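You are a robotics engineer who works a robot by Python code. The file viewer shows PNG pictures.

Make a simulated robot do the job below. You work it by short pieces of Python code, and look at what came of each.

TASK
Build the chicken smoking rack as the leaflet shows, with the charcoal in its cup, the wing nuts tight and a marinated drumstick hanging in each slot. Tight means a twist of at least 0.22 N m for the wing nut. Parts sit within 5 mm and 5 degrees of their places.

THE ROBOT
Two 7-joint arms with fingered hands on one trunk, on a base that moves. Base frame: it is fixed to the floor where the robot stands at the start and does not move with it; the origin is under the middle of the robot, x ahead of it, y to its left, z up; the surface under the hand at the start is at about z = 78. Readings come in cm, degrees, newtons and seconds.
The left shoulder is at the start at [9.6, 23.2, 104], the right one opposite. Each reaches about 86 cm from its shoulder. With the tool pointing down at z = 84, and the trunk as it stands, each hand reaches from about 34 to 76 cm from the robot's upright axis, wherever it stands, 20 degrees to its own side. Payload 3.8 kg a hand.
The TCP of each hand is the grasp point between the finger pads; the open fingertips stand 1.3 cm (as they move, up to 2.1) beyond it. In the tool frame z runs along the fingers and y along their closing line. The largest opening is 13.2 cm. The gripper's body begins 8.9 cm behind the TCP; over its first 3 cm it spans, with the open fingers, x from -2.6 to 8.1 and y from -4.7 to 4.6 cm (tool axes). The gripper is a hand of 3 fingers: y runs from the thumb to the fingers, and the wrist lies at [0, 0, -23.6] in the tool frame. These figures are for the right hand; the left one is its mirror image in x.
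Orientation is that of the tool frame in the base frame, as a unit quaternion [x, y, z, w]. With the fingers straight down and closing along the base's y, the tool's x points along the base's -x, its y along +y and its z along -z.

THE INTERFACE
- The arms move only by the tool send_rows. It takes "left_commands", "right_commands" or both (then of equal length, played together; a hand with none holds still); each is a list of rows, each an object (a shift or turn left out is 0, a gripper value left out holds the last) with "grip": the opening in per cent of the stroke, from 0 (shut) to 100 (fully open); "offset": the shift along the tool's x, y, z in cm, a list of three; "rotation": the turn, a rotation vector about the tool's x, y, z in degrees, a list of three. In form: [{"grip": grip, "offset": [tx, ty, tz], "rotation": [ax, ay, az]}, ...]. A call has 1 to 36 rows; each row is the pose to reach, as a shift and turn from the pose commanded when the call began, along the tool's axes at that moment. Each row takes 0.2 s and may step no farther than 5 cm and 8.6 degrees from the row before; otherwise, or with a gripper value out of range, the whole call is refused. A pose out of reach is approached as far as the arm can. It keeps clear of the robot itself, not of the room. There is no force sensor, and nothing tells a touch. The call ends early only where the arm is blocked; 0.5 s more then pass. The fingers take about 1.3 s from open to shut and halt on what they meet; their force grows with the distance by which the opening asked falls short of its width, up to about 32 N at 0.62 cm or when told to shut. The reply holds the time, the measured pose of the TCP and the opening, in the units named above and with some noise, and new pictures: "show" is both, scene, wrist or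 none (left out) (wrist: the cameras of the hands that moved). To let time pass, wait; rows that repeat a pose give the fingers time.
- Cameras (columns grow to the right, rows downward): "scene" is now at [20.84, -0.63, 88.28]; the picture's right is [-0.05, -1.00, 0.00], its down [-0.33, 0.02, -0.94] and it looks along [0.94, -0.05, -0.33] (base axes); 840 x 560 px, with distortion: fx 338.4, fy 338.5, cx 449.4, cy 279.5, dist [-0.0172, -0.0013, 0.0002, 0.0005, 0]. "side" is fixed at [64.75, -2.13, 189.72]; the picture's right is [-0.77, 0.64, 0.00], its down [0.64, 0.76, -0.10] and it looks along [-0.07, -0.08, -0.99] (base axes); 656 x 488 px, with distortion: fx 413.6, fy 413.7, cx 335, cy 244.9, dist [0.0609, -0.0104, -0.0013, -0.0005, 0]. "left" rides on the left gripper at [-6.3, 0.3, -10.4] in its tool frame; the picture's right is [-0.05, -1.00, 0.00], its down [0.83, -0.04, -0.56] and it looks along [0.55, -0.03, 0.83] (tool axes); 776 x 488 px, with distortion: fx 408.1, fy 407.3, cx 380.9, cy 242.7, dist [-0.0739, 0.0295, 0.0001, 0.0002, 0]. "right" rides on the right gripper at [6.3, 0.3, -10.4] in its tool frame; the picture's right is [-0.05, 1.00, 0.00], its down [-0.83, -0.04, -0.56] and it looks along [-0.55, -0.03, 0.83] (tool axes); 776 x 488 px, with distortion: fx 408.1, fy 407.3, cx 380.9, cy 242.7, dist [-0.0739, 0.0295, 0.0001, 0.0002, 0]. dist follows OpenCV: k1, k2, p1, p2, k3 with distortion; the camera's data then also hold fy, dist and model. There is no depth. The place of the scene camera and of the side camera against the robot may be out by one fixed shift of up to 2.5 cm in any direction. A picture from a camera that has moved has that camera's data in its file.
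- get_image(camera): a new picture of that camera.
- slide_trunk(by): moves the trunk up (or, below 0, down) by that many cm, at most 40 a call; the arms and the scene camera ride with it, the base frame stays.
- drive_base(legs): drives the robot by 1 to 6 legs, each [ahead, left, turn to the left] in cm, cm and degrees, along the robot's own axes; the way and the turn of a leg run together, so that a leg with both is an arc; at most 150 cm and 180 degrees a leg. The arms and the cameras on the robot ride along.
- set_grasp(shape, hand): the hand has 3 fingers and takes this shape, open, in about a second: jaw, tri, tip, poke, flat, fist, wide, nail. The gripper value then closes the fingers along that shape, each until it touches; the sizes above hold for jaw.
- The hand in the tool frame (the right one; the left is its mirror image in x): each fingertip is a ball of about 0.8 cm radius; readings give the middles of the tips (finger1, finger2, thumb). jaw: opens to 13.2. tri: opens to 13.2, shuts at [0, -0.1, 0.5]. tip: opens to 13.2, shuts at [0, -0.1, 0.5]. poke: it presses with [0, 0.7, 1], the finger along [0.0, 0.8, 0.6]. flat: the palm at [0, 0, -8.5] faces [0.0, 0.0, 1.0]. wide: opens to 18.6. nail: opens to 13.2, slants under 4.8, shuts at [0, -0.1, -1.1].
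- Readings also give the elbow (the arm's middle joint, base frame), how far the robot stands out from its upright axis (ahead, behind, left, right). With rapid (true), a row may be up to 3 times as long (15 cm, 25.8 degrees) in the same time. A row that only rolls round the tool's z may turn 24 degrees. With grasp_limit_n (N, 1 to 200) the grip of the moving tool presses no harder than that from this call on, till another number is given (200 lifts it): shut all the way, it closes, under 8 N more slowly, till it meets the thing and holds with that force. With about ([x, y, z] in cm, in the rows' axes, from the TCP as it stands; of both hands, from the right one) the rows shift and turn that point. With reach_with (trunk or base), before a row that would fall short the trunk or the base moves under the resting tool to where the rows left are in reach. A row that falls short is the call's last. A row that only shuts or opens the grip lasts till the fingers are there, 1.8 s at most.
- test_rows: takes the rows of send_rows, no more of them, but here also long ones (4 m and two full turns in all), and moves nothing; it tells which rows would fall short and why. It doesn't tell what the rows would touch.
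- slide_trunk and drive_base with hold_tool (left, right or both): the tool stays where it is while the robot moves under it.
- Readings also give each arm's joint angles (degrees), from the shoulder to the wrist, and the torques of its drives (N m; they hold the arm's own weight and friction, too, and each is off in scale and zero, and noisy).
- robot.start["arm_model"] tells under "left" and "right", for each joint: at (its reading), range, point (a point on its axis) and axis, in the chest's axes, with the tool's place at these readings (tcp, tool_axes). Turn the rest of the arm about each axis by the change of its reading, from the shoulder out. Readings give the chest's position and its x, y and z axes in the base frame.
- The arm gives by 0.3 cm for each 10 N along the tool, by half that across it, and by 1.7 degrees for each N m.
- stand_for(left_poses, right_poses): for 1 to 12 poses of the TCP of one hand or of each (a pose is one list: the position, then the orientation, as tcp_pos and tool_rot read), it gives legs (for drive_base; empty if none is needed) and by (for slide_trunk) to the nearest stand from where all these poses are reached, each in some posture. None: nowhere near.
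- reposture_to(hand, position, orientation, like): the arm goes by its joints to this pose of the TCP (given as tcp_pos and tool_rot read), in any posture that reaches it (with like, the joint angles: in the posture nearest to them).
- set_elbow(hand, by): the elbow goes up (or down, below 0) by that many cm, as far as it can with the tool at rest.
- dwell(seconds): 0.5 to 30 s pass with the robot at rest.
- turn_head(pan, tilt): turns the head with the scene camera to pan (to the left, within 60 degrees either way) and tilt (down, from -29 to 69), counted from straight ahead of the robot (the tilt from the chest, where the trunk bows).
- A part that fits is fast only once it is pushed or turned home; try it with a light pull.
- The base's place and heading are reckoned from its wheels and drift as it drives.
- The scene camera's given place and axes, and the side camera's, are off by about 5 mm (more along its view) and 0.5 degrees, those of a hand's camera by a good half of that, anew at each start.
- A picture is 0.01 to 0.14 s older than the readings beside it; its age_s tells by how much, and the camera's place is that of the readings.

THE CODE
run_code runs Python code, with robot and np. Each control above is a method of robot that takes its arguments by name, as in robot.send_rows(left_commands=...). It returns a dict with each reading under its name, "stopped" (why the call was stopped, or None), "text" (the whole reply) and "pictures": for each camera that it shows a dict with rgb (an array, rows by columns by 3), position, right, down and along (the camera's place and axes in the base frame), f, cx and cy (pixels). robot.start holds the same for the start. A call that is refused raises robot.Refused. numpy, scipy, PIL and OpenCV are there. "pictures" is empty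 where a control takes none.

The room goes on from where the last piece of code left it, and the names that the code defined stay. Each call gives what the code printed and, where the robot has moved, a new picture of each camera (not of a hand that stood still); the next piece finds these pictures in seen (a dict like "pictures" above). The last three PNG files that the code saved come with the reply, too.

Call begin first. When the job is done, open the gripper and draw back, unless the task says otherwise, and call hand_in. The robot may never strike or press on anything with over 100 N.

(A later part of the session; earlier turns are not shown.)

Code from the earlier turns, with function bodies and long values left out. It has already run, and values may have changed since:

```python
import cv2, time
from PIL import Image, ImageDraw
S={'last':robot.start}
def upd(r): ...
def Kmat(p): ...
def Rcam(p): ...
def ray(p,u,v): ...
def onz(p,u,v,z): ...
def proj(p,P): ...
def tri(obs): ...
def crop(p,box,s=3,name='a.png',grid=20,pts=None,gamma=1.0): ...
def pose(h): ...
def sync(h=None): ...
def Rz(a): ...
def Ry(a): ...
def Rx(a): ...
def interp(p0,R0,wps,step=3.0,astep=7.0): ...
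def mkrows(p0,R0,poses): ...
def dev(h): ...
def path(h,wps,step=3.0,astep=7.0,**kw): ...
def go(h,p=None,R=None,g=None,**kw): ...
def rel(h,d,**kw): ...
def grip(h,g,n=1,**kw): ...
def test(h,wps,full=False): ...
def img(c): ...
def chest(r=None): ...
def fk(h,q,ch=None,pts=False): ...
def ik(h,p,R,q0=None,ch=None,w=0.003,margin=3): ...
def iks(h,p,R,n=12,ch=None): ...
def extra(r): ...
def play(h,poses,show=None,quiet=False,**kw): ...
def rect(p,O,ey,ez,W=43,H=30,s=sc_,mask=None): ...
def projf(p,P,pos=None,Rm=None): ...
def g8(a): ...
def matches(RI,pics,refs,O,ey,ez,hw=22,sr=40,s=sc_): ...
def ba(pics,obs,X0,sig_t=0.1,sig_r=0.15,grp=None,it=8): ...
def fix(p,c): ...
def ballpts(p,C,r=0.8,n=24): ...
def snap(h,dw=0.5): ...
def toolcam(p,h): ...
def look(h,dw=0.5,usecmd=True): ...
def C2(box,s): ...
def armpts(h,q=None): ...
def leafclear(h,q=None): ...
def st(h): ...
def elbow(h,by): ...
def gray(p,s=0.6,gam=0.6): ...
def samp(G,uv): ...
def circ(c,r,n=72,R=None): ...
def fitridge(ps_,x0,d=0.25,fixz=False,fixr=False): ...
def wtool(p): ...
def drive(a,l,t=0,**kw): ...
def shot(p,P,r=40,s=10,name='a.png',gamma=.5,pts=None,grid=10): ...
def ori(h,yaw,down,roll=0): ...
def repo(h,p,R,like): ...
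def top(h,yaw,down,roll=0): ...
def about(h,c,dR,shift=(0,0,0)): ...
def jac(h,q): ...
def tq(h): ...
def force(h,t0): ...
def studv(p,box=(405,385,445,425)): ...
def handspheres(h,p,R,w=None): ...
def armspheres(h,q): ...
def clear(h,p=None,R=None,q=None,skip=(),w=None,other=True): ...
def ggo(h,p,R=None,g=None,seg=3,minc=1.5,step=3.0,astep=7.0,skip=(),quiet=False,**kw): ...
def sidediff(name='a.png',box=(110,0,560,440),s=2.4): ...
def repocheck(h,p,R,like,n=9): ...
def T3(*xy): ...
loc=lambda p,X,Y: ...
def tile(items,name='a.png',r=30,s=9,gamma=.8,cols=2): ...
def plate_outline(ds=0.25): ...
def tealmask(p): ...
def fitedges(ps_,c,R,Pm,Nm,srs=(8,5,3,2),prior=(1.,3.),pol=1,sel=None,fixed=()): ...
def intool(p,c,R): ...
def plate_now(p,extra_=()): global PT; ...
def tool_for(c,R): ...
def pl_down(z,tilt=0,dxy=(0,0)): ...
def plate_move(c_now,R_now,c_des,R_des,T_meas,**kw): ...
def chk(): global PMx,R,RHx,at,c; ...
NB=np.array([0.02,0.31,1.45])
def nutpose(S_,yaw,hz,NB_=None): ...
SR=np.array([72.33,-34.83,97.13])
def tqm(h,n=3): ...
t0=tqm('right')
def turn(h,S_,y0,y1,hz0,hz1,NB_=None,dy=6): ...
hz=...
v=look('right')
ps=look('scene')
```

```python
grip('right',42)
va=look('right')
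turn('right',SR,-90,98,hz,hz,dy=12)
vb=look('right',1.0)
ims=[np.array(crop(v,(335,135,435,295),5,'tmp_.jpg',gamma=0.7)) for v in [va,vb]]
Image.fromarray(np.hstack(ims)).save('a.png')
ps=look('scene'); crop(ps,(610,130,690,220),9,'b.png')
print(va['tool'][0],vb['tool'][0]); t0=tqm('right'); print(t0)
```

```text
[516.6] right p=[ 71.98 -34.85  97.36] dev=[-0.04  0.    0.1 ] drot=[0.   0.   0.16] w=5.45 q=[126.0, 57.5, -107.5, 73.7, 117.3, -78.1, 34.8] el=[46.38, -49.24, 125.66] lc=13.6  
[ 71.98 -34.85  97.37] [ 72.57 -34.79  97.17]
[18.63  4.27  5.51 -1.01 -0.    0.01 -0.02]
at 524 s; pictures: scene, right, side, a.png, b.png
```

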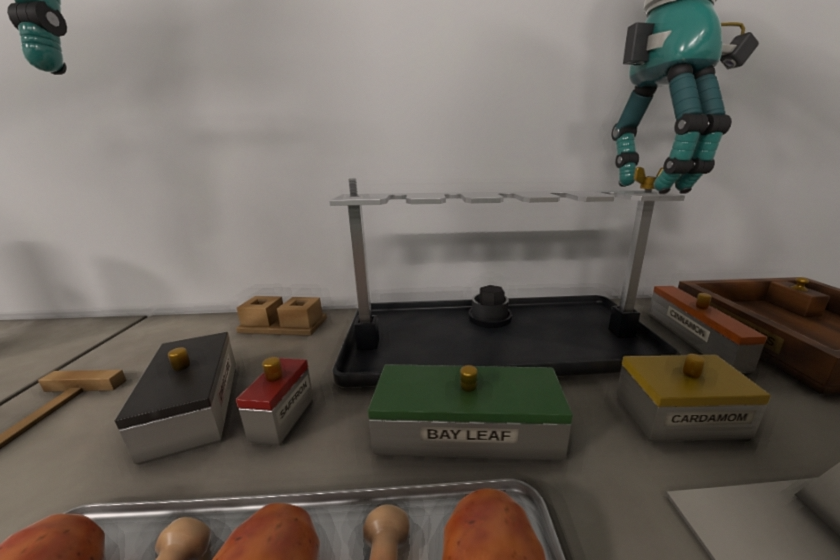

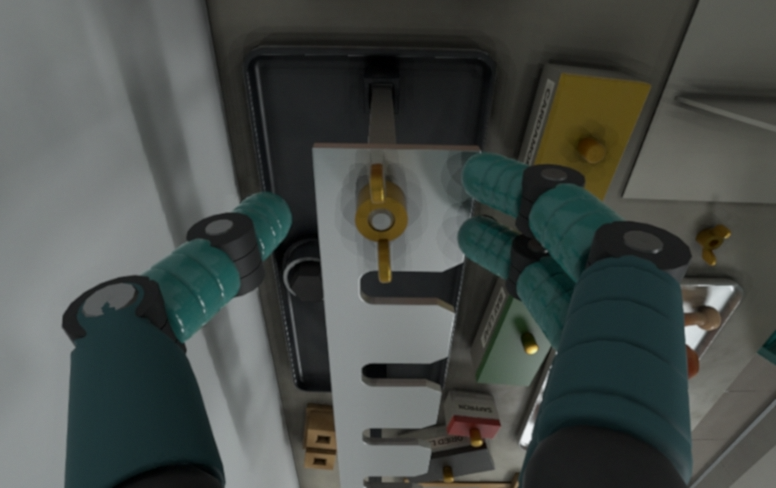

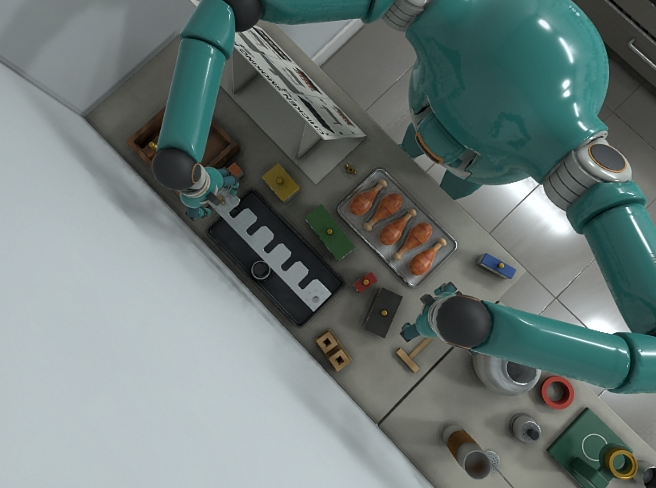

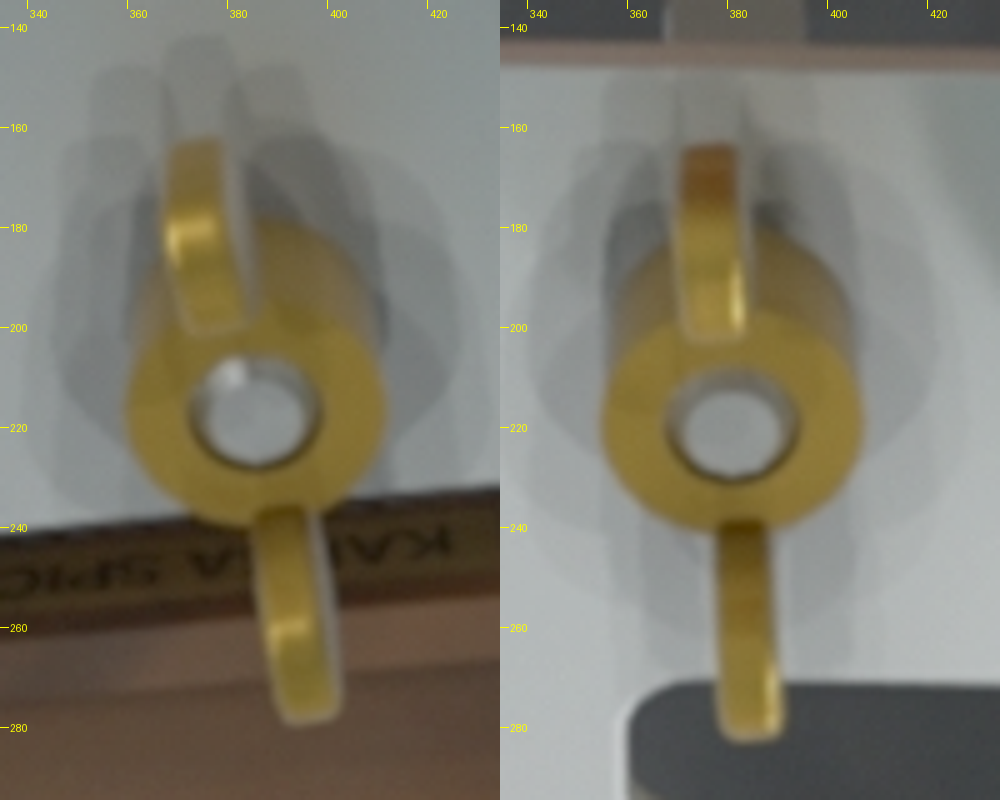

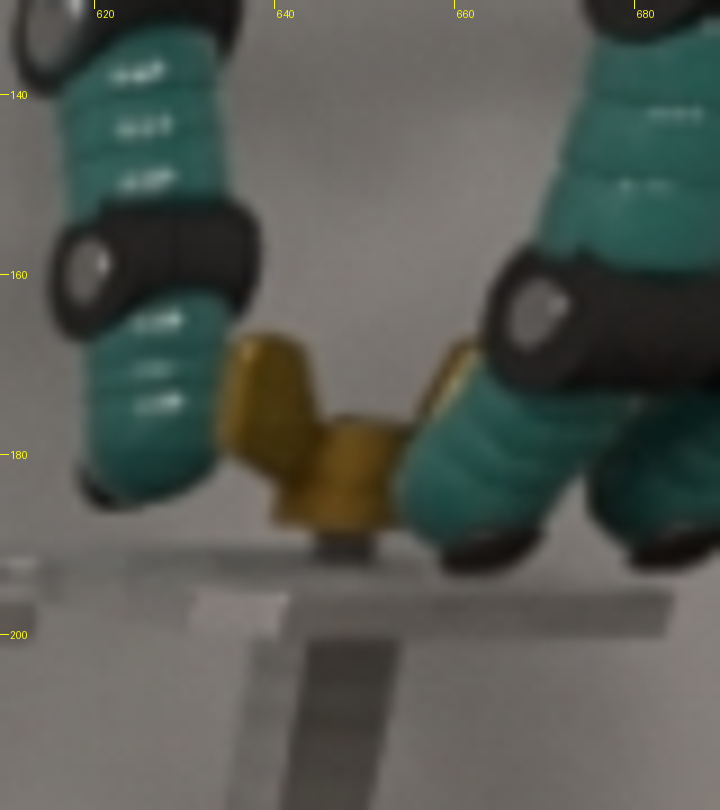

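```python
def brass(v,box=(330,140,440,300)):
    x0,y0,x1,y1=box; a=v['rgb'][y0:y1,x0:x1].astype(float); a=cv2.GaussianBlur(a,(0,0),0.7)
    m=((a[...,0]+a[...,1])/2-a[...,2])/(a.sum(2)/3+10)
    return (m>0.42)&(a[...,0]>a[...,1]*0.95)&(a[...,1]>a[...,0]*0.55),m
def studpix(v,h='right'):
    M,m=brass(v); from scipy import ndimage as ni
    F=ni.binary_fill_holes(M)&~M; L,n=ni.label(F)
    if n==0: return None
    k=1+np.argmax(ni.sum(F,L,range(1,n+1))); yy,xx=np.nonzero(L==k); return xx.mean()+330,yy.mean()+140,len(xx)
for v in [va,vb]:
    s=studpix(v); print(s,onz(v,s[0],s[1],97.05))
SR=np.array([72.33,-34.80,97.13]); NB=np.array([0.0,0.29,1.45])
def stroke(h,S_,y0,y1,hz0,hz1,t0,NB_=None,d=30,lim=0.2):
    n=int(round(abs(y1-y0)/d)); Y=np.linspace(y0,y1,n+1); H=np.linspace(hz0,hz1,n+1)
    for k in range(n):
        turn(h,S_,Y[k],Y[k+1],H[k],H[k+1],NB_)
        t=tq(h); F=force(h,t0); dd=dev(h); print(round(Y[k+1]),round(H[k+1],2),'F',F.round(1),'t7',round(t[6]-t0[6],2),dd[0],dd[1],'w',S['last'][h+'_opening'] if h+'_opening' in S['last'] else '')
        if abs(t[6]-t0[6])>lim: return Y[k+1],H[k+1],True
    return Y[-1],H[-1],False
go('right',*nutpose(SR,100,-1.33))
grip('right',0,grasp_limit_n=14); grip('right',0,n=2)
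print(list(S['last'].keys()))
y,hz,tight=stroke('right',SR,100,-88,-1.33,-1.43,t0)
v=look('right')
crop(v,(335,135,435,295),5,'a.png',gamma=0.7)
```

```text
(np.float64(385.44954128440367), np.float64(216.3577981651376), 436) [ 72.31 -34.92  97.05]
(np.float64(380.8587962962963), np.float64(219.16898148148147), 432) [ 72.38 -34.77  97.05]
[524.4] right p=[ 72.53 -34.77  97.23] dev=[-0.09 -0.02 -0.02] drot=[ 0.07  0.09 -0.18] w=5.5 q=[115.7, 57.4, -89.9, 71.3, 106.6, -86.1, -152.8] el=[47.38, -50.57, 121.91] lc=10.4  
[526.9] right p=[ 72.54 -34.81  97.19] dev=[-0.08 -0.06 -0.06] drot=[ 0.07  0.09 -0.18] w=0.75 q=[115.6, 57.4, -89.9, 71.3, 106.6, -86.1, -152.9] el=[47.38, -50.57, 121.91] lc=10.4  
[527.4] right p=[ 72.54 -34.81  97.2 ] dev=[-0.08 -0.06 -0.05] drot=[ 0.07  0.09 -0.18] w=0.75 q=[115.6, 57.4, -89.9, 71.3, 106.6, -86.1, -152.9] el=[47.38, -50.57, 121.91] lc=10.4  
['stopped', 'text', 'time_s', 'left_tcp_pos', 'left_tool_rot', 'left_grip_width', 'left_shape', 'left_fingertips', 'left_joint angles', 'left_joint torques', 'left_elbow', 'right_tcp_pos', 'right_tool_rot', 'right_grip_width', 'right_shape', 'right_fingertips', 'right_joint angles', 'right_joint torques', 'right_elbow', "right joints allow a turn about the tool's z of", 'trunk travel left (down, up)', 'robot x, y, heading', 'stands out', 'chest position', 'chest axes', 'head pan, tilt', 'pictures']
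69 -1.35 F [-0.4 -0.2 -0.1] t7 0.01 [ 0.04  0.23 -0.04] [-0.13  0.19 -0.11] w 
37 -1.36 F [-0.3  0.1  0.9] t7 0.07 [ 0.01  0.02 -0.13] [-0.11 -0.04  0.01] w 
6 -1.38 F [1.5 1.3 1. ] t7 -0.01 [ 0.05 -0.   -0.06] [-0.11 -0.01  0.07] w 
-25 -1.4 F [2.6 1.1 0.9] t7 -0.01 [-0.08  0.01 -0.06] [-0.2   0.16 -0.1 ] w 
-57 -1.41 F [3.4 0.9 1.1] t7 -0.01 [-0.04  0.03  0.01] [-0.05  0.16 -0.31] w 
-88 -1.43 F [3.2 0.6 1.3] t7 0.07 [-0.04  0.05 -0.1 ] [ 0.08  0.24 -0.06] w
at 538 s; pictures: scene, right, side, a.png
```

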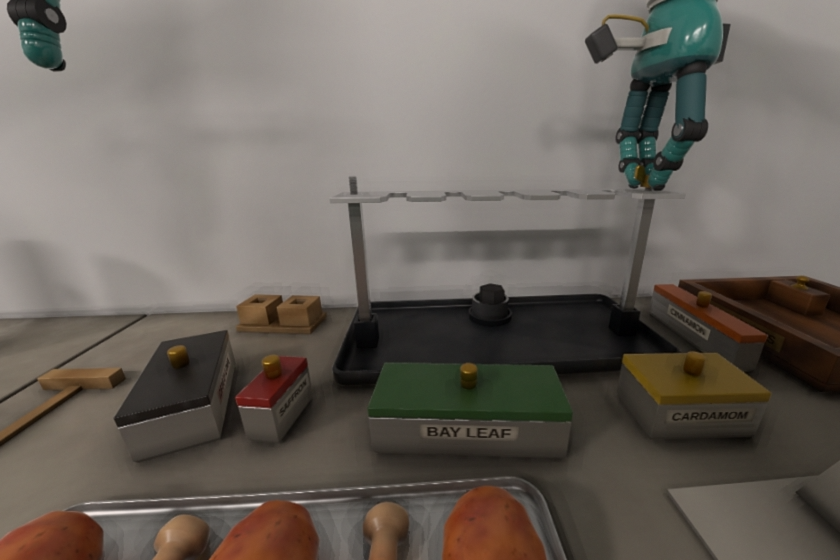

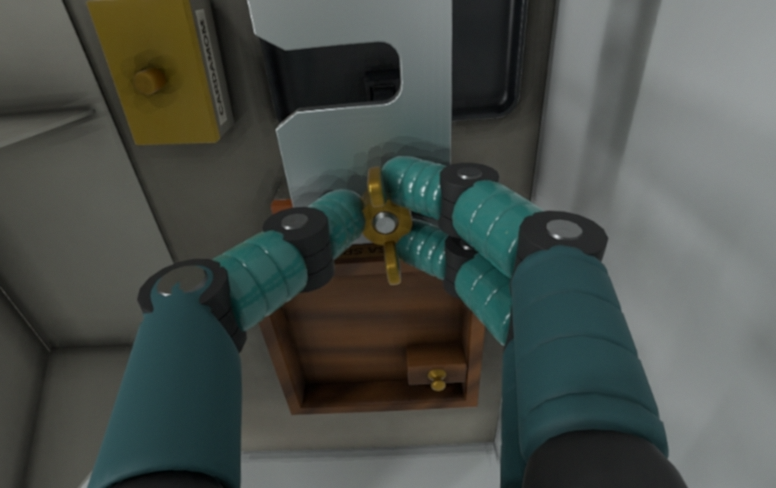

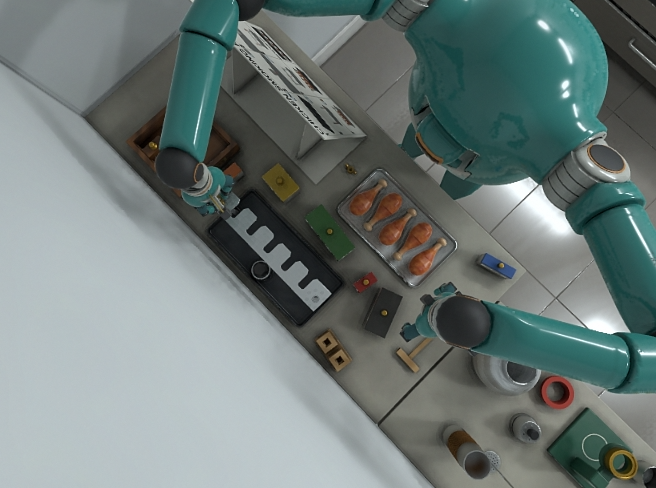

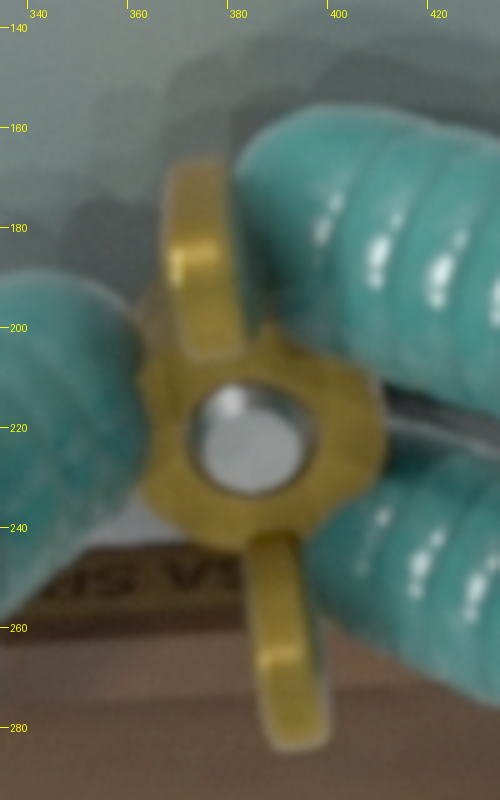

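```python
def wingang(v):
    M,m=brass(v); yy,xx=np.nonzero(M); s=studpix(v); yy=yy+140; xx=xx+330
    a=(yy>s[1]+35)&(yy<s[1]+55); b=(yy<s[1]-42)
    out=[]
    if a.sum()>20 and b.sum()>20:
        return np.degrees(np.arctan2(xx[a].mean()-xx[b].mean(),yy[a].mean()-yy[b].mean()))
print(wingang(va),wingang(vb))
def cycle(h,S_,yend,hz,dh,ystart=100,ystop=-88,gl=14,lim=0.15,d=31,a0=2.4):
    grip(h,42,quiet=True)
    turn(h,S_,yend,ystart,hz,hz,dy=12)
    v=look(h,1.0); s=studpix(v); a=wingang(v); print('stud px',np.round(s,1),'world',onz(v,s[0],s[1],S_[2]-0.05).round(2),'wing',round(a,1))
    y0=ystart+(a-a0)*0.87
    go(h,*nutpose(S_,y0,hz),quiet=True); t0=tqm(h,2)
    grip(h,0,grasp_limit_n=gl,quiet=True); grip(h,0,n=2)
    return stroke(h,S_,y0,ystop,hz,hz-dh,t0,d=d,lim=lim)+(v,t0)
NB=np.array([-0.08,0.29,1.45]); SR=np.array([72.33,-34.82,97.13])
y,hz,tight,v1,t0=cycle('right',SR,y,hz,0.08)
v=look('right')
ims=[np.array(crop(w,(335,135,435,295),5,'tmp_.jpg',gamma=0.7)) for w in [v1,v]]
Image.fromarray(np.hstack(ims)).save('a.png')
ps=look('scene'); crop(ps,(610,130,690,220),9,'b.png')
```

```text
4.841554641376095 4.666404042043172
stud px [380.7 221.  454. ] world [ 72.42 -34.8   97.08] wing 3.3
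[549.7] right p=[ 72.72 -34.8   97.11] dev=[ 0.09  0.04 -0.04] drot=[-0.15 -0.18 -0.06] w=0.65 q=[116.6, 57.9, -90.6, 72.0, 106.7, -86.0, -153.4] el=[47.06, -50.4, 122.0] lc=10.3  
69 -1.44 F [-0.5 -0.1  2.4] t7 -0.01 [ 0.22 -0.03 -0.11] [-0.28 -0.2  -0.08] w 
38 -1.46 F [0.6 0.6 1.2] t7 0.04 [ 0.05  0.06 -0.03] [-0.43 -0.15 -0.03] w 
6 -1.47 F [0.5 0.9 2.1] t7 0.06 [-0.04 -0.01 -0.15] [-0.12  0.11  0.04] w 
-25 -1.48 F [2.2 0.7 1.8] t7 0.02 [ 0.05  0.1  -0.04] [ 0.16  0.2  -0.1 ] w 
-57 -1.5 F [ 3.2  1.1 -1.2] t7 0.06 [-0.02 -0.08 -0.09] [-0.16 -0.05 -0.02] w 
-88 -1.51 F [ 3.1 -0.6 -0.1] t7 0.06 [ 0.06  0.02 -0.13] [-0.    0.16 -0.06] w
at 560 s; pictures: scene, side, a.png, b.png
```

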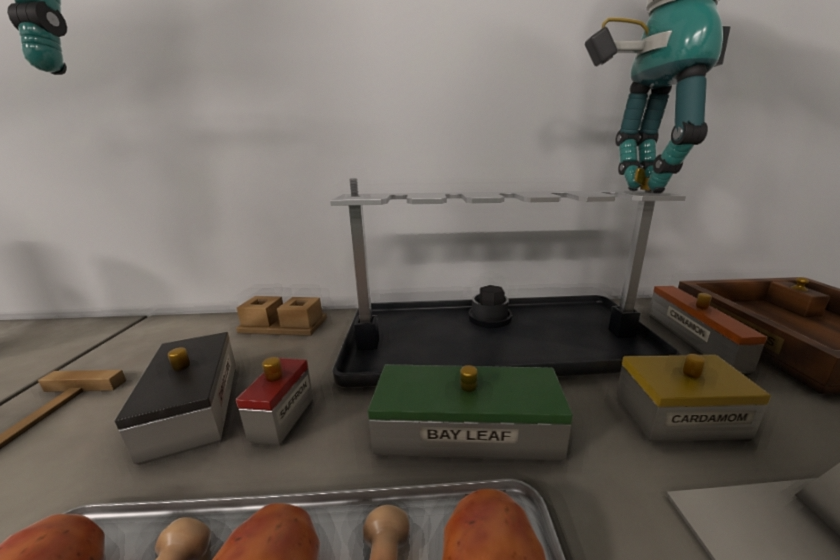

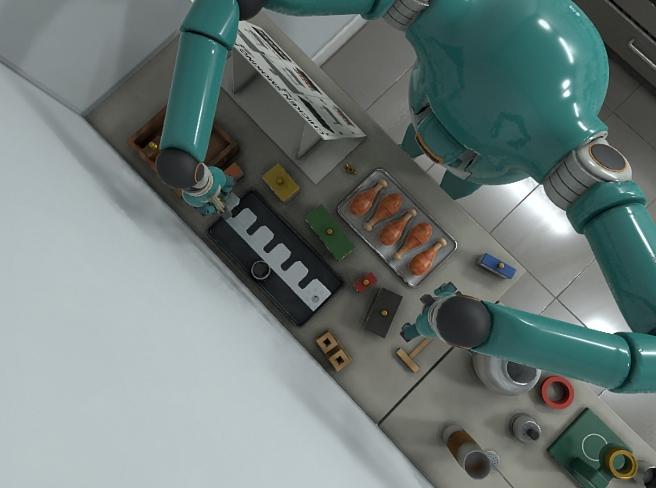

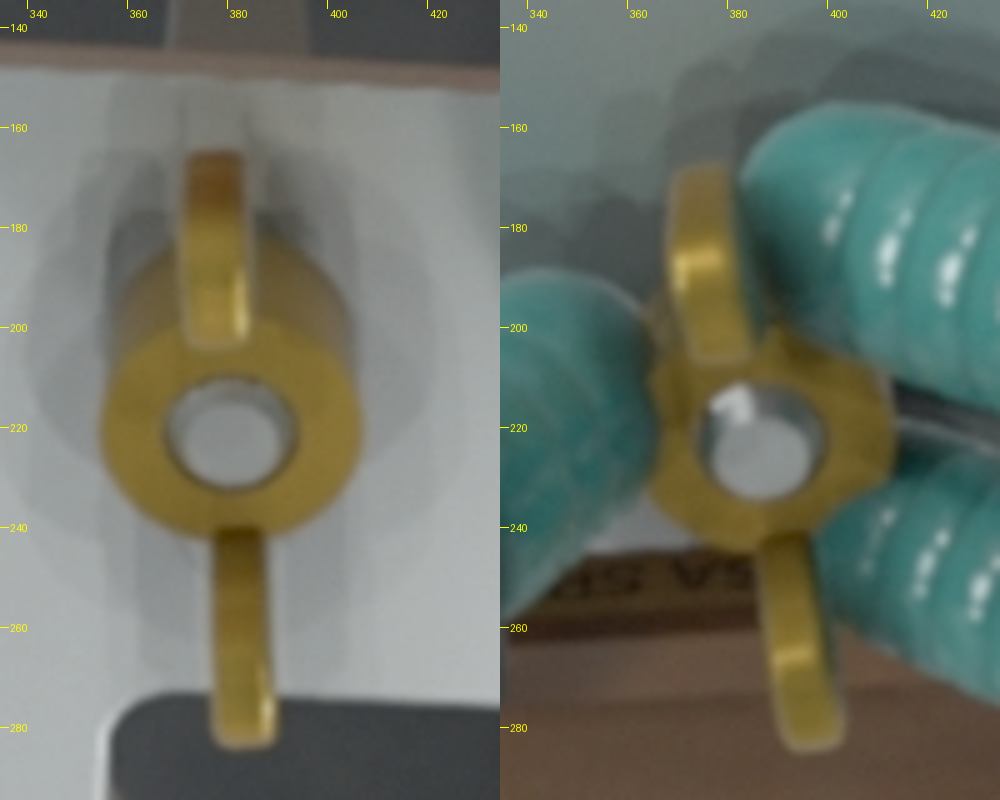

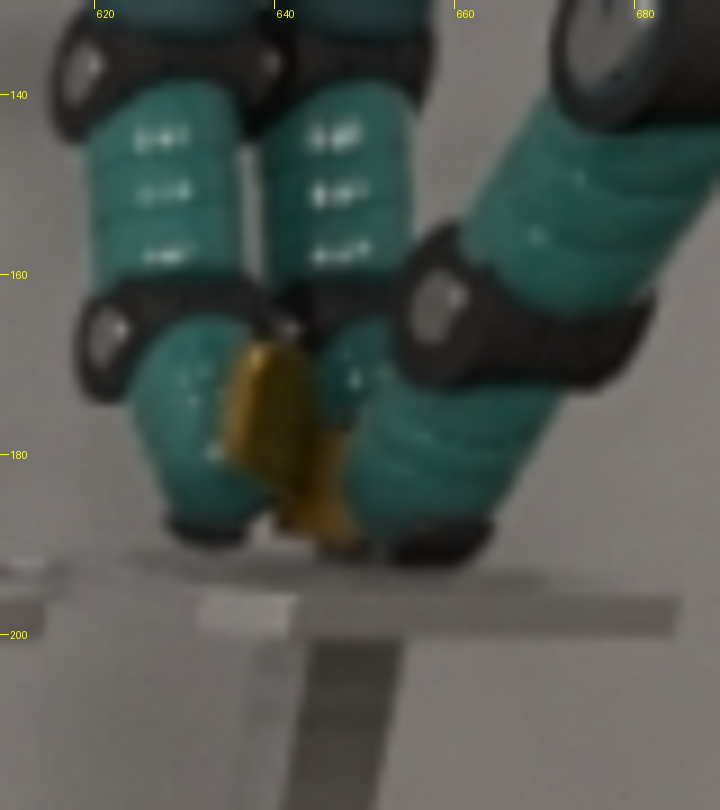

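```python
y,hz,tight,v1,t0=cycle('right',SR,y,hz,0.06)
v=look('right')
ims=[np.array(crop(w,(335,135,435,295),5,'tmp_.jpg',gamma=0.7)) for w in [v1,v]]
Image.fromarray(np.hstack(ims)).save('a.png')
ps=look('scene'); crop(ps,(610,130,690,220),9,'b.png')
```

```text
stud px [382.9 219.2 489. ] world [ 72.36 -34.77  97.08] wing 4.4
[570.2] right p=[ 72.78 -34.75  97.07] dev=[0.15 0.09 0.  ] drot=[-0.   -0.   -0.16] w=0.54 q=[114.7, 57.1, -89.0, 70.9, 105.9, -86.5, -154.7] el=[46.94, -50.27, 122.14] lc=10.3  
70 -1.52 F [-0.6 -0.4 -0.9] t7 0.07 [ 0.   -0.09  0.03] [ 0.23 -0.12 -0.25] w 
39 -1.53 F [ 1.   0.6 -0.6] t7 0.04 [-0.11  0.09  0.07] [-0.18 -0.18  0.03] w 
7 -1.54 F [-0.2  0.7  0. ] t7 0.07 [ 0.14 -0.01  0.05] [-0.34 -0.02 -0.23] w 
-25 -1.55 F [ 2.6  1.4 -2.4] t7 -0.01 [-0.08 -0.02  0.17] [-0.25 -0.06 -0.21] w 
-56 -1.56 F [2.  0.2 1. ] t7 0.05 [ 0.01 -0.04 -0.04] [-0.36  0.06 -0.09] w 
-88 -1.57 F [2.3 0.  1.8] t7 0.07 [ 0.08 -0.04 -0.04] [-0.24 -0.09 -0.22] w
at 581 s; pictures: scene, side, a.png, b.png
```

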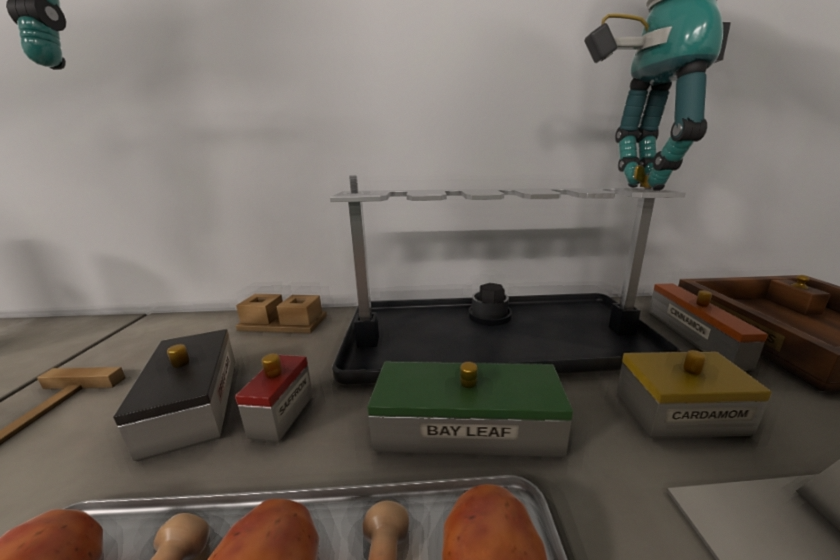

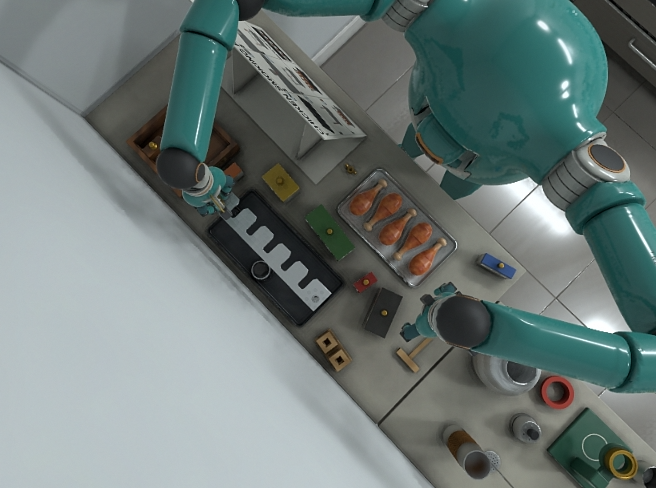

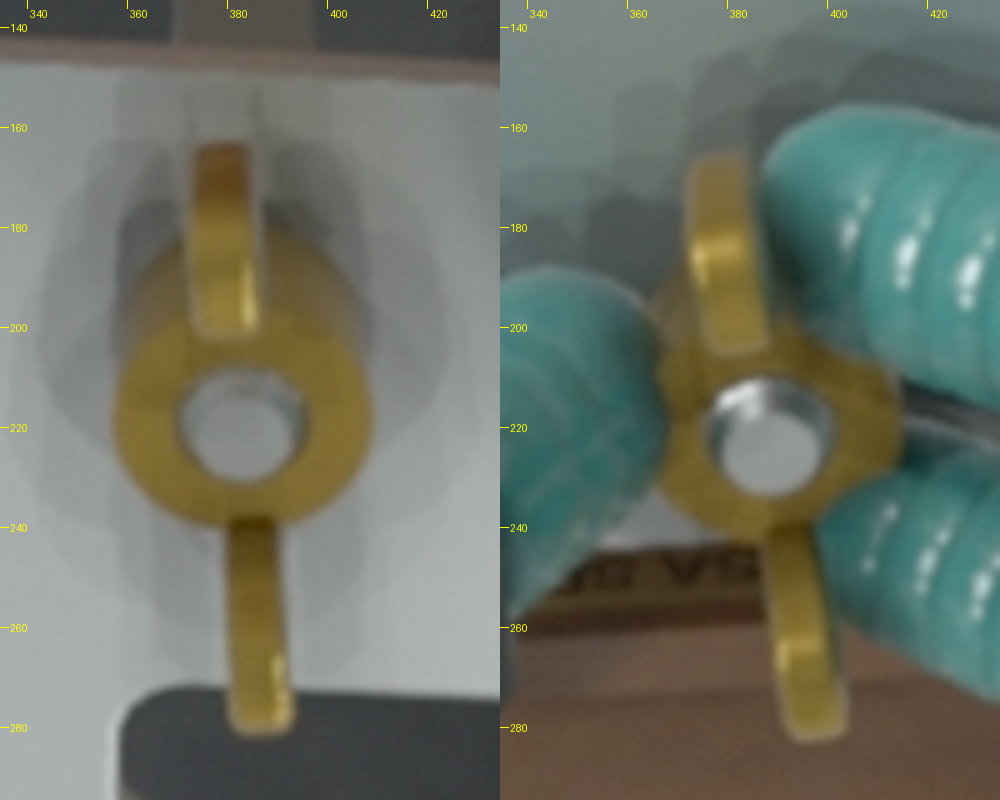

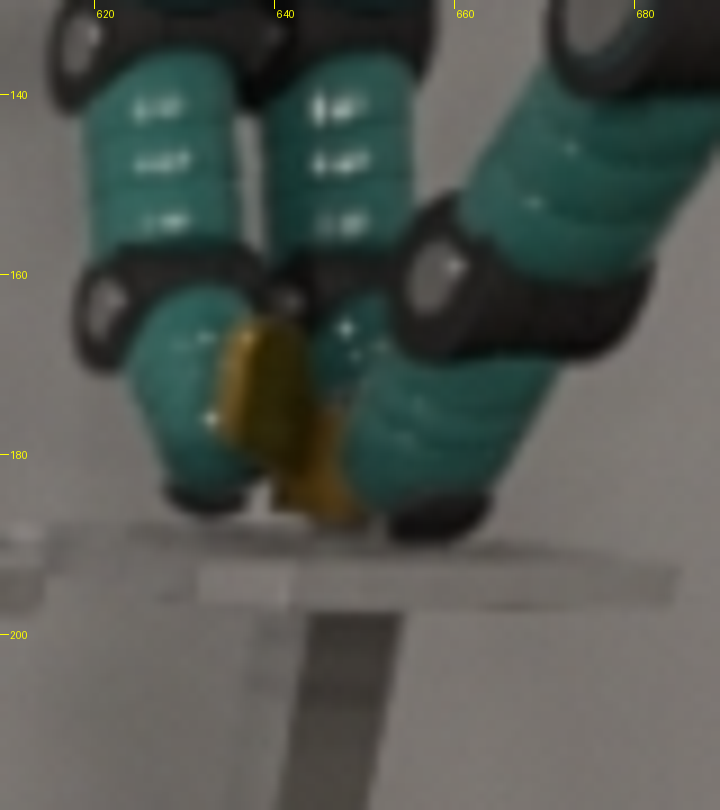

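```python
y,hz,tight,v1,t0=cycle('right',SR,y,hz,0.04,d=16)
v=look('right')
ims=[np.array(crop(w,(335,135,435,295),5,'tmp_.jpg',gamma=0.7)) for w in [v1,v]]
Image.fromarray(np.hstack(ims)).save('a.png')
ps=look('scene'); crop(ps,(610,130,690,220),9,'b.png')
```

```text
stud px [382.1 219.9 527. ] world [ 72.41 -34.82  97.08] wing 4.2
[591.1] right p=[ 72.5  -34.77  96.99] dev=[-0.13  0.07 -0.02] drot=[-0.02  0.16 -0.09] w=1.02 q=[114.5, 57.4, -88.1, 71.3, 105.4, -87.0, -154.3] el=[47.08, -50.85, 121.74] lc=10.0  
86 -1.57 F [ 0.9 -0.  -0. ] t7 -0.0 [-0.11  0.12 -0.04] [0.01 0.16 0.05] w 
70 -1.58 F [-0.9 -1.2  0.9] t7 0.06 [-0.1   0.19  0.05] [ 0.16 -0.03 -0.15] w 
54 -1.58 F [ 0.4 -1.8  3.2] t7 0.04 [ 0.13 -0.08 -0.05] [-0.15 -0.21 -0.05] w 
38 -1.58 F [ 1.5 -0.1 -0.4] t7 -0.02 [-0.03 -0.   -0.06] [-0.03 -0.25 -0.18] w 
23 -1.59 F [ 1.1 -0.2 -1.2] t7 -0.0 [ 0.01 -0.01 -0.08] [ 0.11  0.02 -0.19] w 
7 -1.59 F [ 1.  -0.1 -0.7] t7 0.06 [-0.05  0.02  0.06] [-0.24  0.1  -0.12] w 
-9 -1.59 F [ 0.2 -0.6  0.2] t7 0.08 [-0.02  0.02  0.05] [-0.11  0.01 -0.03] w 
-25 -1.6 F [ 1.2 -0.4  1.3] t7 0.04 [0.05 0.04 0.05] [ 0.02  0.11 -0.  ] w 
-41 -1.6 F [2.2 0.7 0.2] t7 -0.02 [-0.02 -0.05  0.11] [ 0.11 -0.04  0.01] w 
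-56 -1.6 F [2.4 0.6 0.6] t7 -0.02 [-0.04 -0.04  0.04] [-0.2   0.11  0.2 ] w 
-72 -1.61 F [2.4 0.5 0.6] t7 0.08 [0.01 0.02 0.1 ] [-0.09  0.07  0.02] w 
-88 -1.61 F [ 0.6 -0.3  1.6] t7 0.08 [ 0.09 -0.01  0.03] [-0.08  0.08 -0.14] w
at 604 s; pictures: scene, side, a.png, b.png
```

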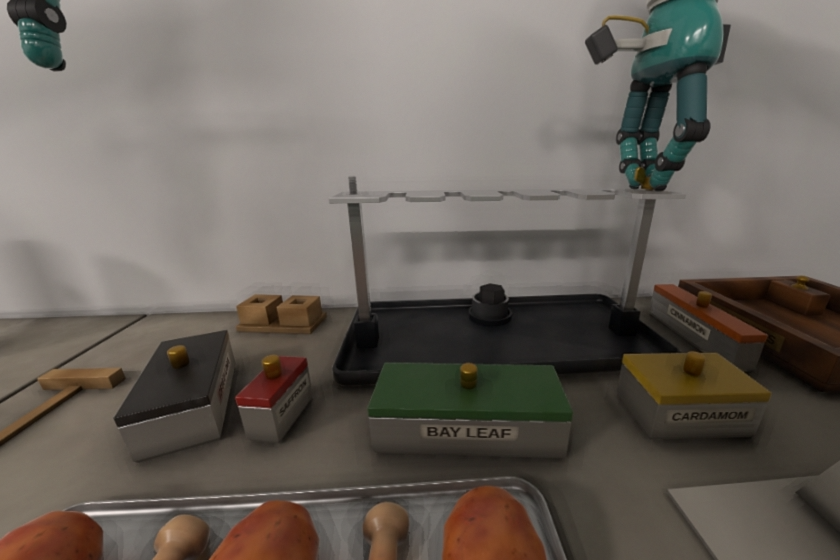

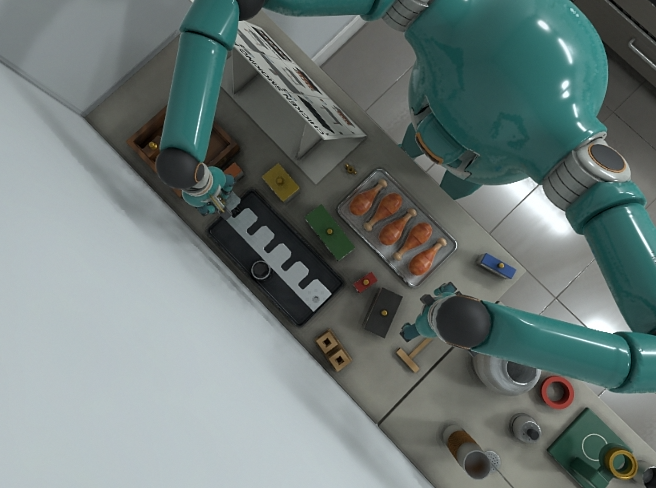

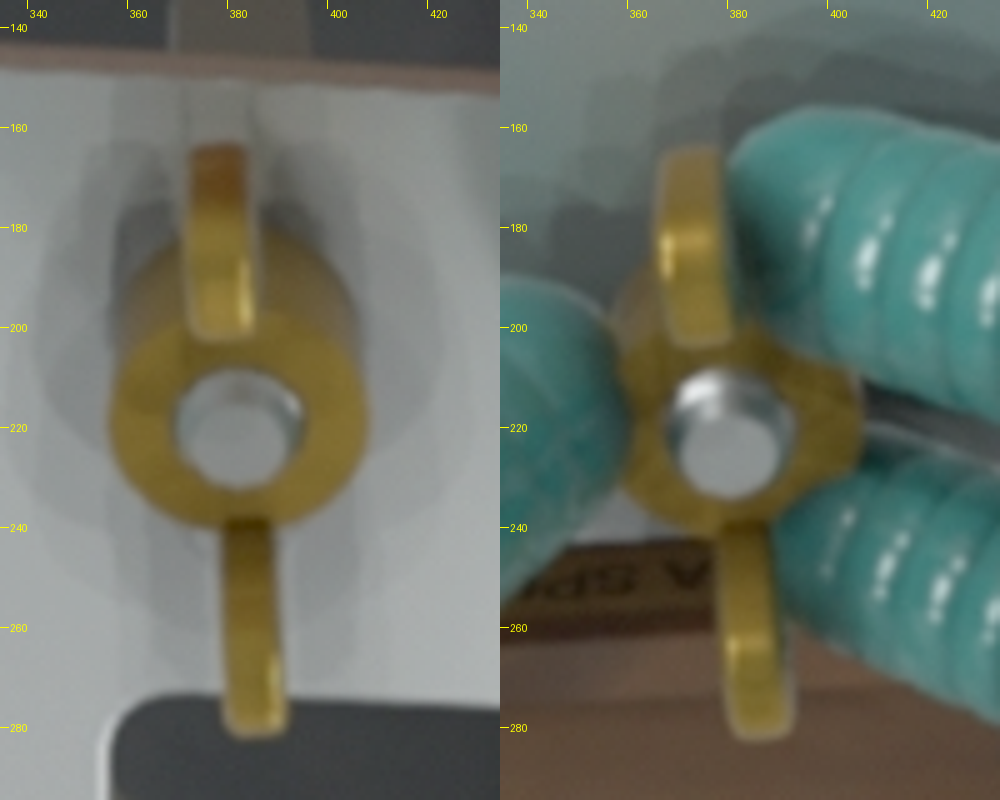

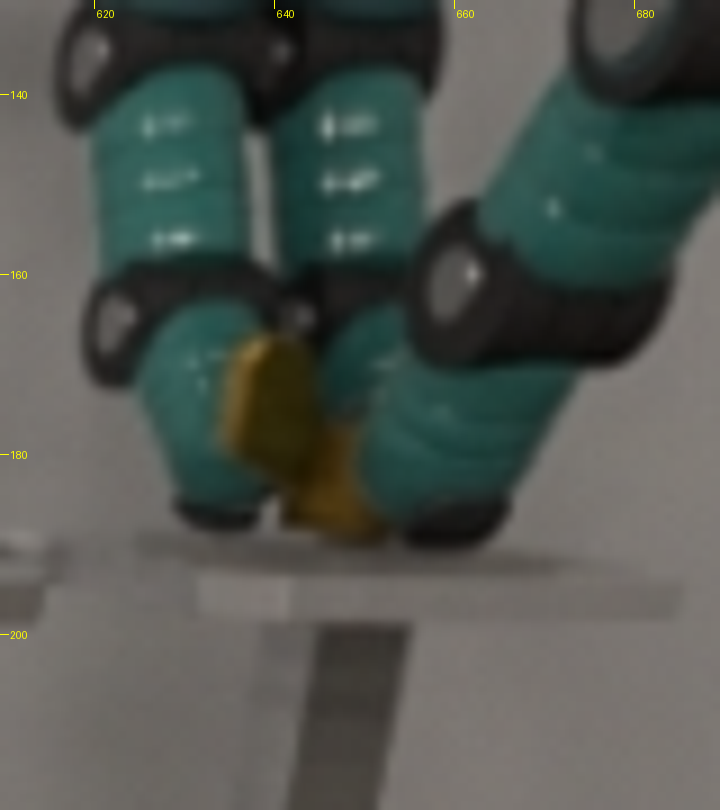

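```python
y,hz,tight,v1,t0=cycle('right',SR,y,hz,0.03,d=16)
v=look('right')
ims=[np.array(crop(w,(335,135,435,295),5,'tmp_.jpg',gamma=0.7)) for w in [v1,v]]
Image.fromarray(np.hstack(ims)).save('a.png')
ps=look('scene'); crop(ps,(610,130,690,220),9,'b.png'); print(tight)
```

```text
stud px [379.7 218.8 567. ] world [ 72.45 -34.9   97.08] wing -0.7
[614.8] right p=[ 72.57 -34.67  97.12] dev=[-0.06  0.19  0.15] drot=[0.15 0.17 0.22] w=0.78 q=[115.7, 57.5, -89.8, 71.3, 106.6, -86.4, -150.5] el=[47.22, -50.67, 121.92] lc=10.2  
82 -1.61 F [ 0.2 -0.3  0.8] t7 0.01 [-0.04  0.22  0.15] [ 0.08 -0.09 -0.15] w 
66 -1.62 F [ 1.6  0.4 -1. ] t7 0.09 [-0.06 -0.06  0.12] [ 0.16 -0.03 -0.01] w 
51 -1.62 F [ 0.9 -0.3  0.2] t7 0.04 [ 0.03 -0.15  0.16] [-0.26  0.   -0.17] w 
36 -1.62 F [-0.2 -1.   0.3] t7 0.08 [-0.02  0.18  0.05] [-0.03  0.11 -0.02] w 
20 -1.62 F [ 2.2  0.3 -2.2] t7 0.01 [-0.03  0.11  0.1 ] [0.09 0.13 0.04] w 
5 -1.62 F [ 1.7  0.4 -1.3] t7 0.09 [ 0.08 -0.04 -0.02] [0.11 0.12 0.04] w 
-11 -1.63 F [ 2.8  0.7 -1.8] t7 0.08 [ 0.13 -0.04 -0.01] [-0.24 -0.09  0.  ] w 
-26 -1.63 F [1.2 0.1 1.1] t7 0.08 [0.16 0.12 0.17] [0.05 0.22 0.1 ] w 
-42 -1.63 F [ 0.  -0.4 -0.1] t7 0.08 [0.01 0.01 0.07] [ 0.15  0.07 -0.02] w 
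-57 -1.64 F [ 1.9  0.6 -2.6] t7 0.09 [ 0.03 -0.04  0.07] [ 0.1  -0.05 -0.02] w 
-73 -1.64 F [ 1.5  1.1 -2.7] t7 0.01 [-0.01 -0.03 -0.07] [ 0.05 -0.32 -0.04] w 
-88 -1.64 F [1.  0.4 1.3] t7 0.06 [-0.06 -0.08 -0.05] [-0.08 -0.08 -0.22] w 
False
at 628 s; pictures: scene, side, a.png, b.png
```

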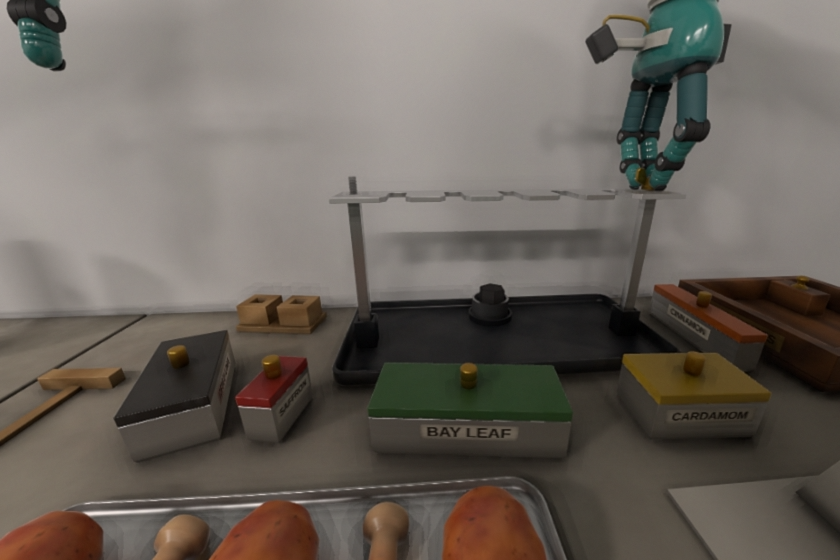

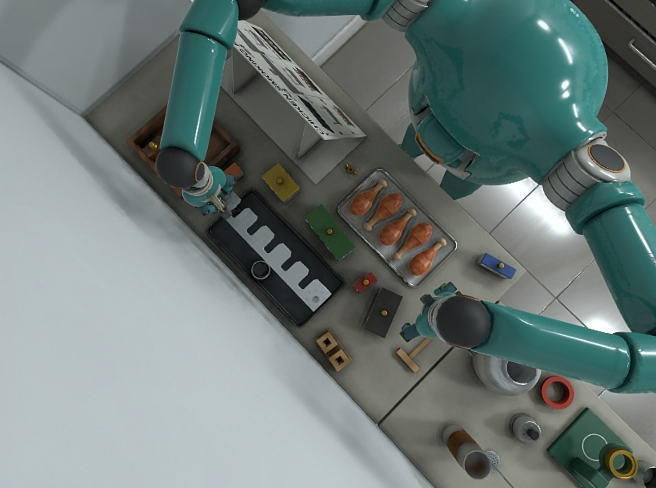

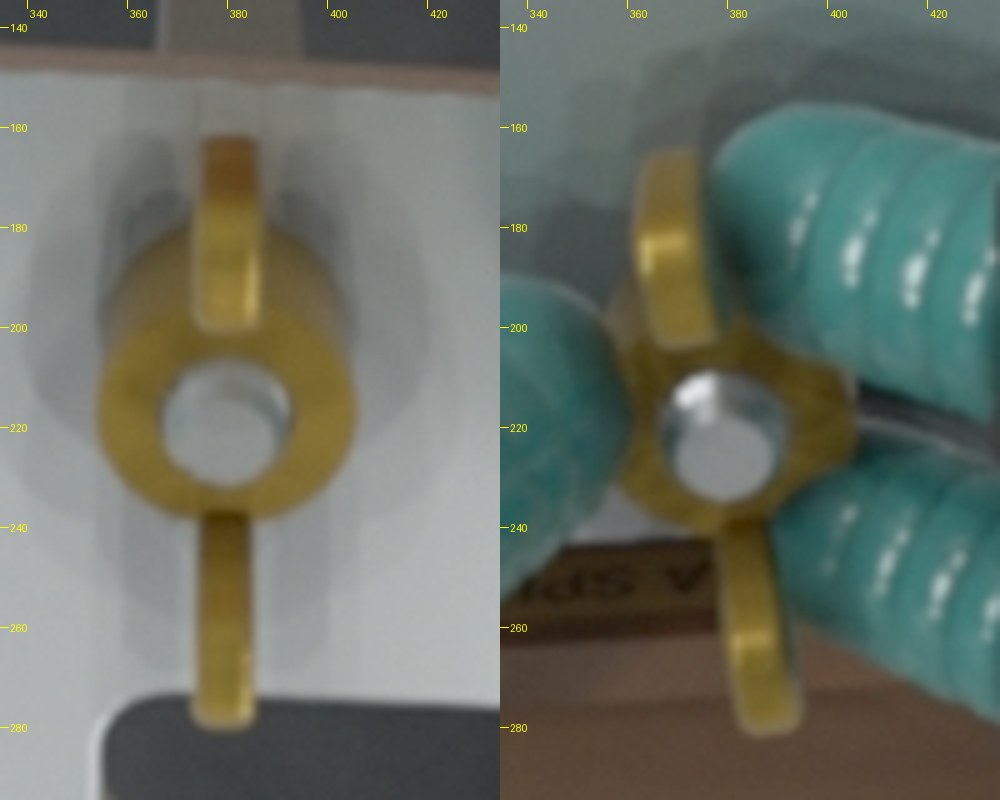

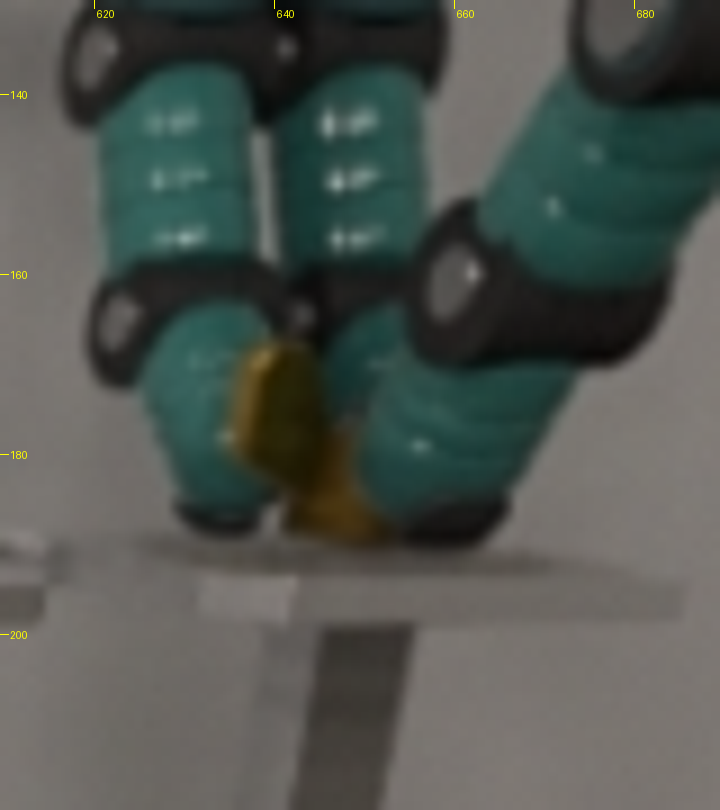

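```python
SR=np.array([72.33,-34.80,97.13])
y,hz,tight,v1,t0=cycle('right',SR,y,hz,0.03,d=16)
v=look('right')
ims=[np.array(crop(w,(335,135,435,295),5,'tmp_.jpg',gamma=0.7)) for w in [v1,v]]
Image.fromarray(np.hstack(ims)).save('a.png')
ps=look('scene'); crop(ps,(610,130,690,220),9,'b.png'); print(tight)
```

```text
stud px [382.6 218.6 592. ] world [ 72.42 -34.91  97.08] wing 2.5
[638.0] right p=[ 72.63 -34.78  96.93] dev=[ 0.    0.05 -0.01] drot=[-0.06 -0.25 -0.14] w=0.68 q=[115.2, 57.6, -88.7, 71.8, 105.5, -86.5, -152.5] el=[47.26, -50.55, 121.87] lc=10.0  
84 -1.64 F [ 1.  -0.9 -0.3] t7 -0.0 [ 0.08 -0.11  0.04] [ 0.01  0.16 -0.12] w 
69 -1.64 F [-0.1 -0.8 -0.3] t7 0.04 [ 0.04 -0.06  0.05] [0.09 0.06 0.05] w 
53 -1.65 F [ 0.7 -0.4  2.4] t7 0.06 [-0.05  0.03  0.15] [0.15 0.21 0.04] w 
37 -1.65 F [-1.2 -0.8  3.9] t7 0.08 [-0.07 -0.07  0.11] [-0.36 -0.    0.04] w 
22 -1.65 F [ 0.9 -0.   1.4] t7 0.06 [0.03 0.04 0.08] [-0.13  0.09 -0.06] w 
6 -1.66 F [ 0.9 -0.4 -0.8] t7 0.08 [0.1  0.02 0.14] [0.   0.   0.02] w 
-10 -1.66 F [ 1.4  0.5 -0.9] t7 0.08 [0.15 0.   0.14] [ 0.12  0.1  -0.02] w 
-25 -1.66 F [1.8 0.5 0.3] t7 0.08 [ 0.15 -0.11  0.01] [ 0.14  0.09 -0.11] w 
-41 -1.66 F [1.9 1.2 1.1] t7 0.01 [ 0.11 -0.07  0.09] [ 0.21 -0.08 -0.1 ] w 
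-57 -1.66 F [1.3 0.8 1. ] t7 0.08 [-0.   -0.06  0.06] [ 0.16  0.05 -0.23] w 
-72 -1.67 F [0.4 0.2 2. ] t7 0.08 [-0.07 -0.03  0.1 ] [ 0.02 -0.16  0.14] w 
-88 -1.67 F [2.1 1.  0.3] t7 0.08 [-0.11 -0.09  0.09] [ 0.    0.   -0.06] w 
False
at 651 s; pictures: scene, side, a.png, b.png
```

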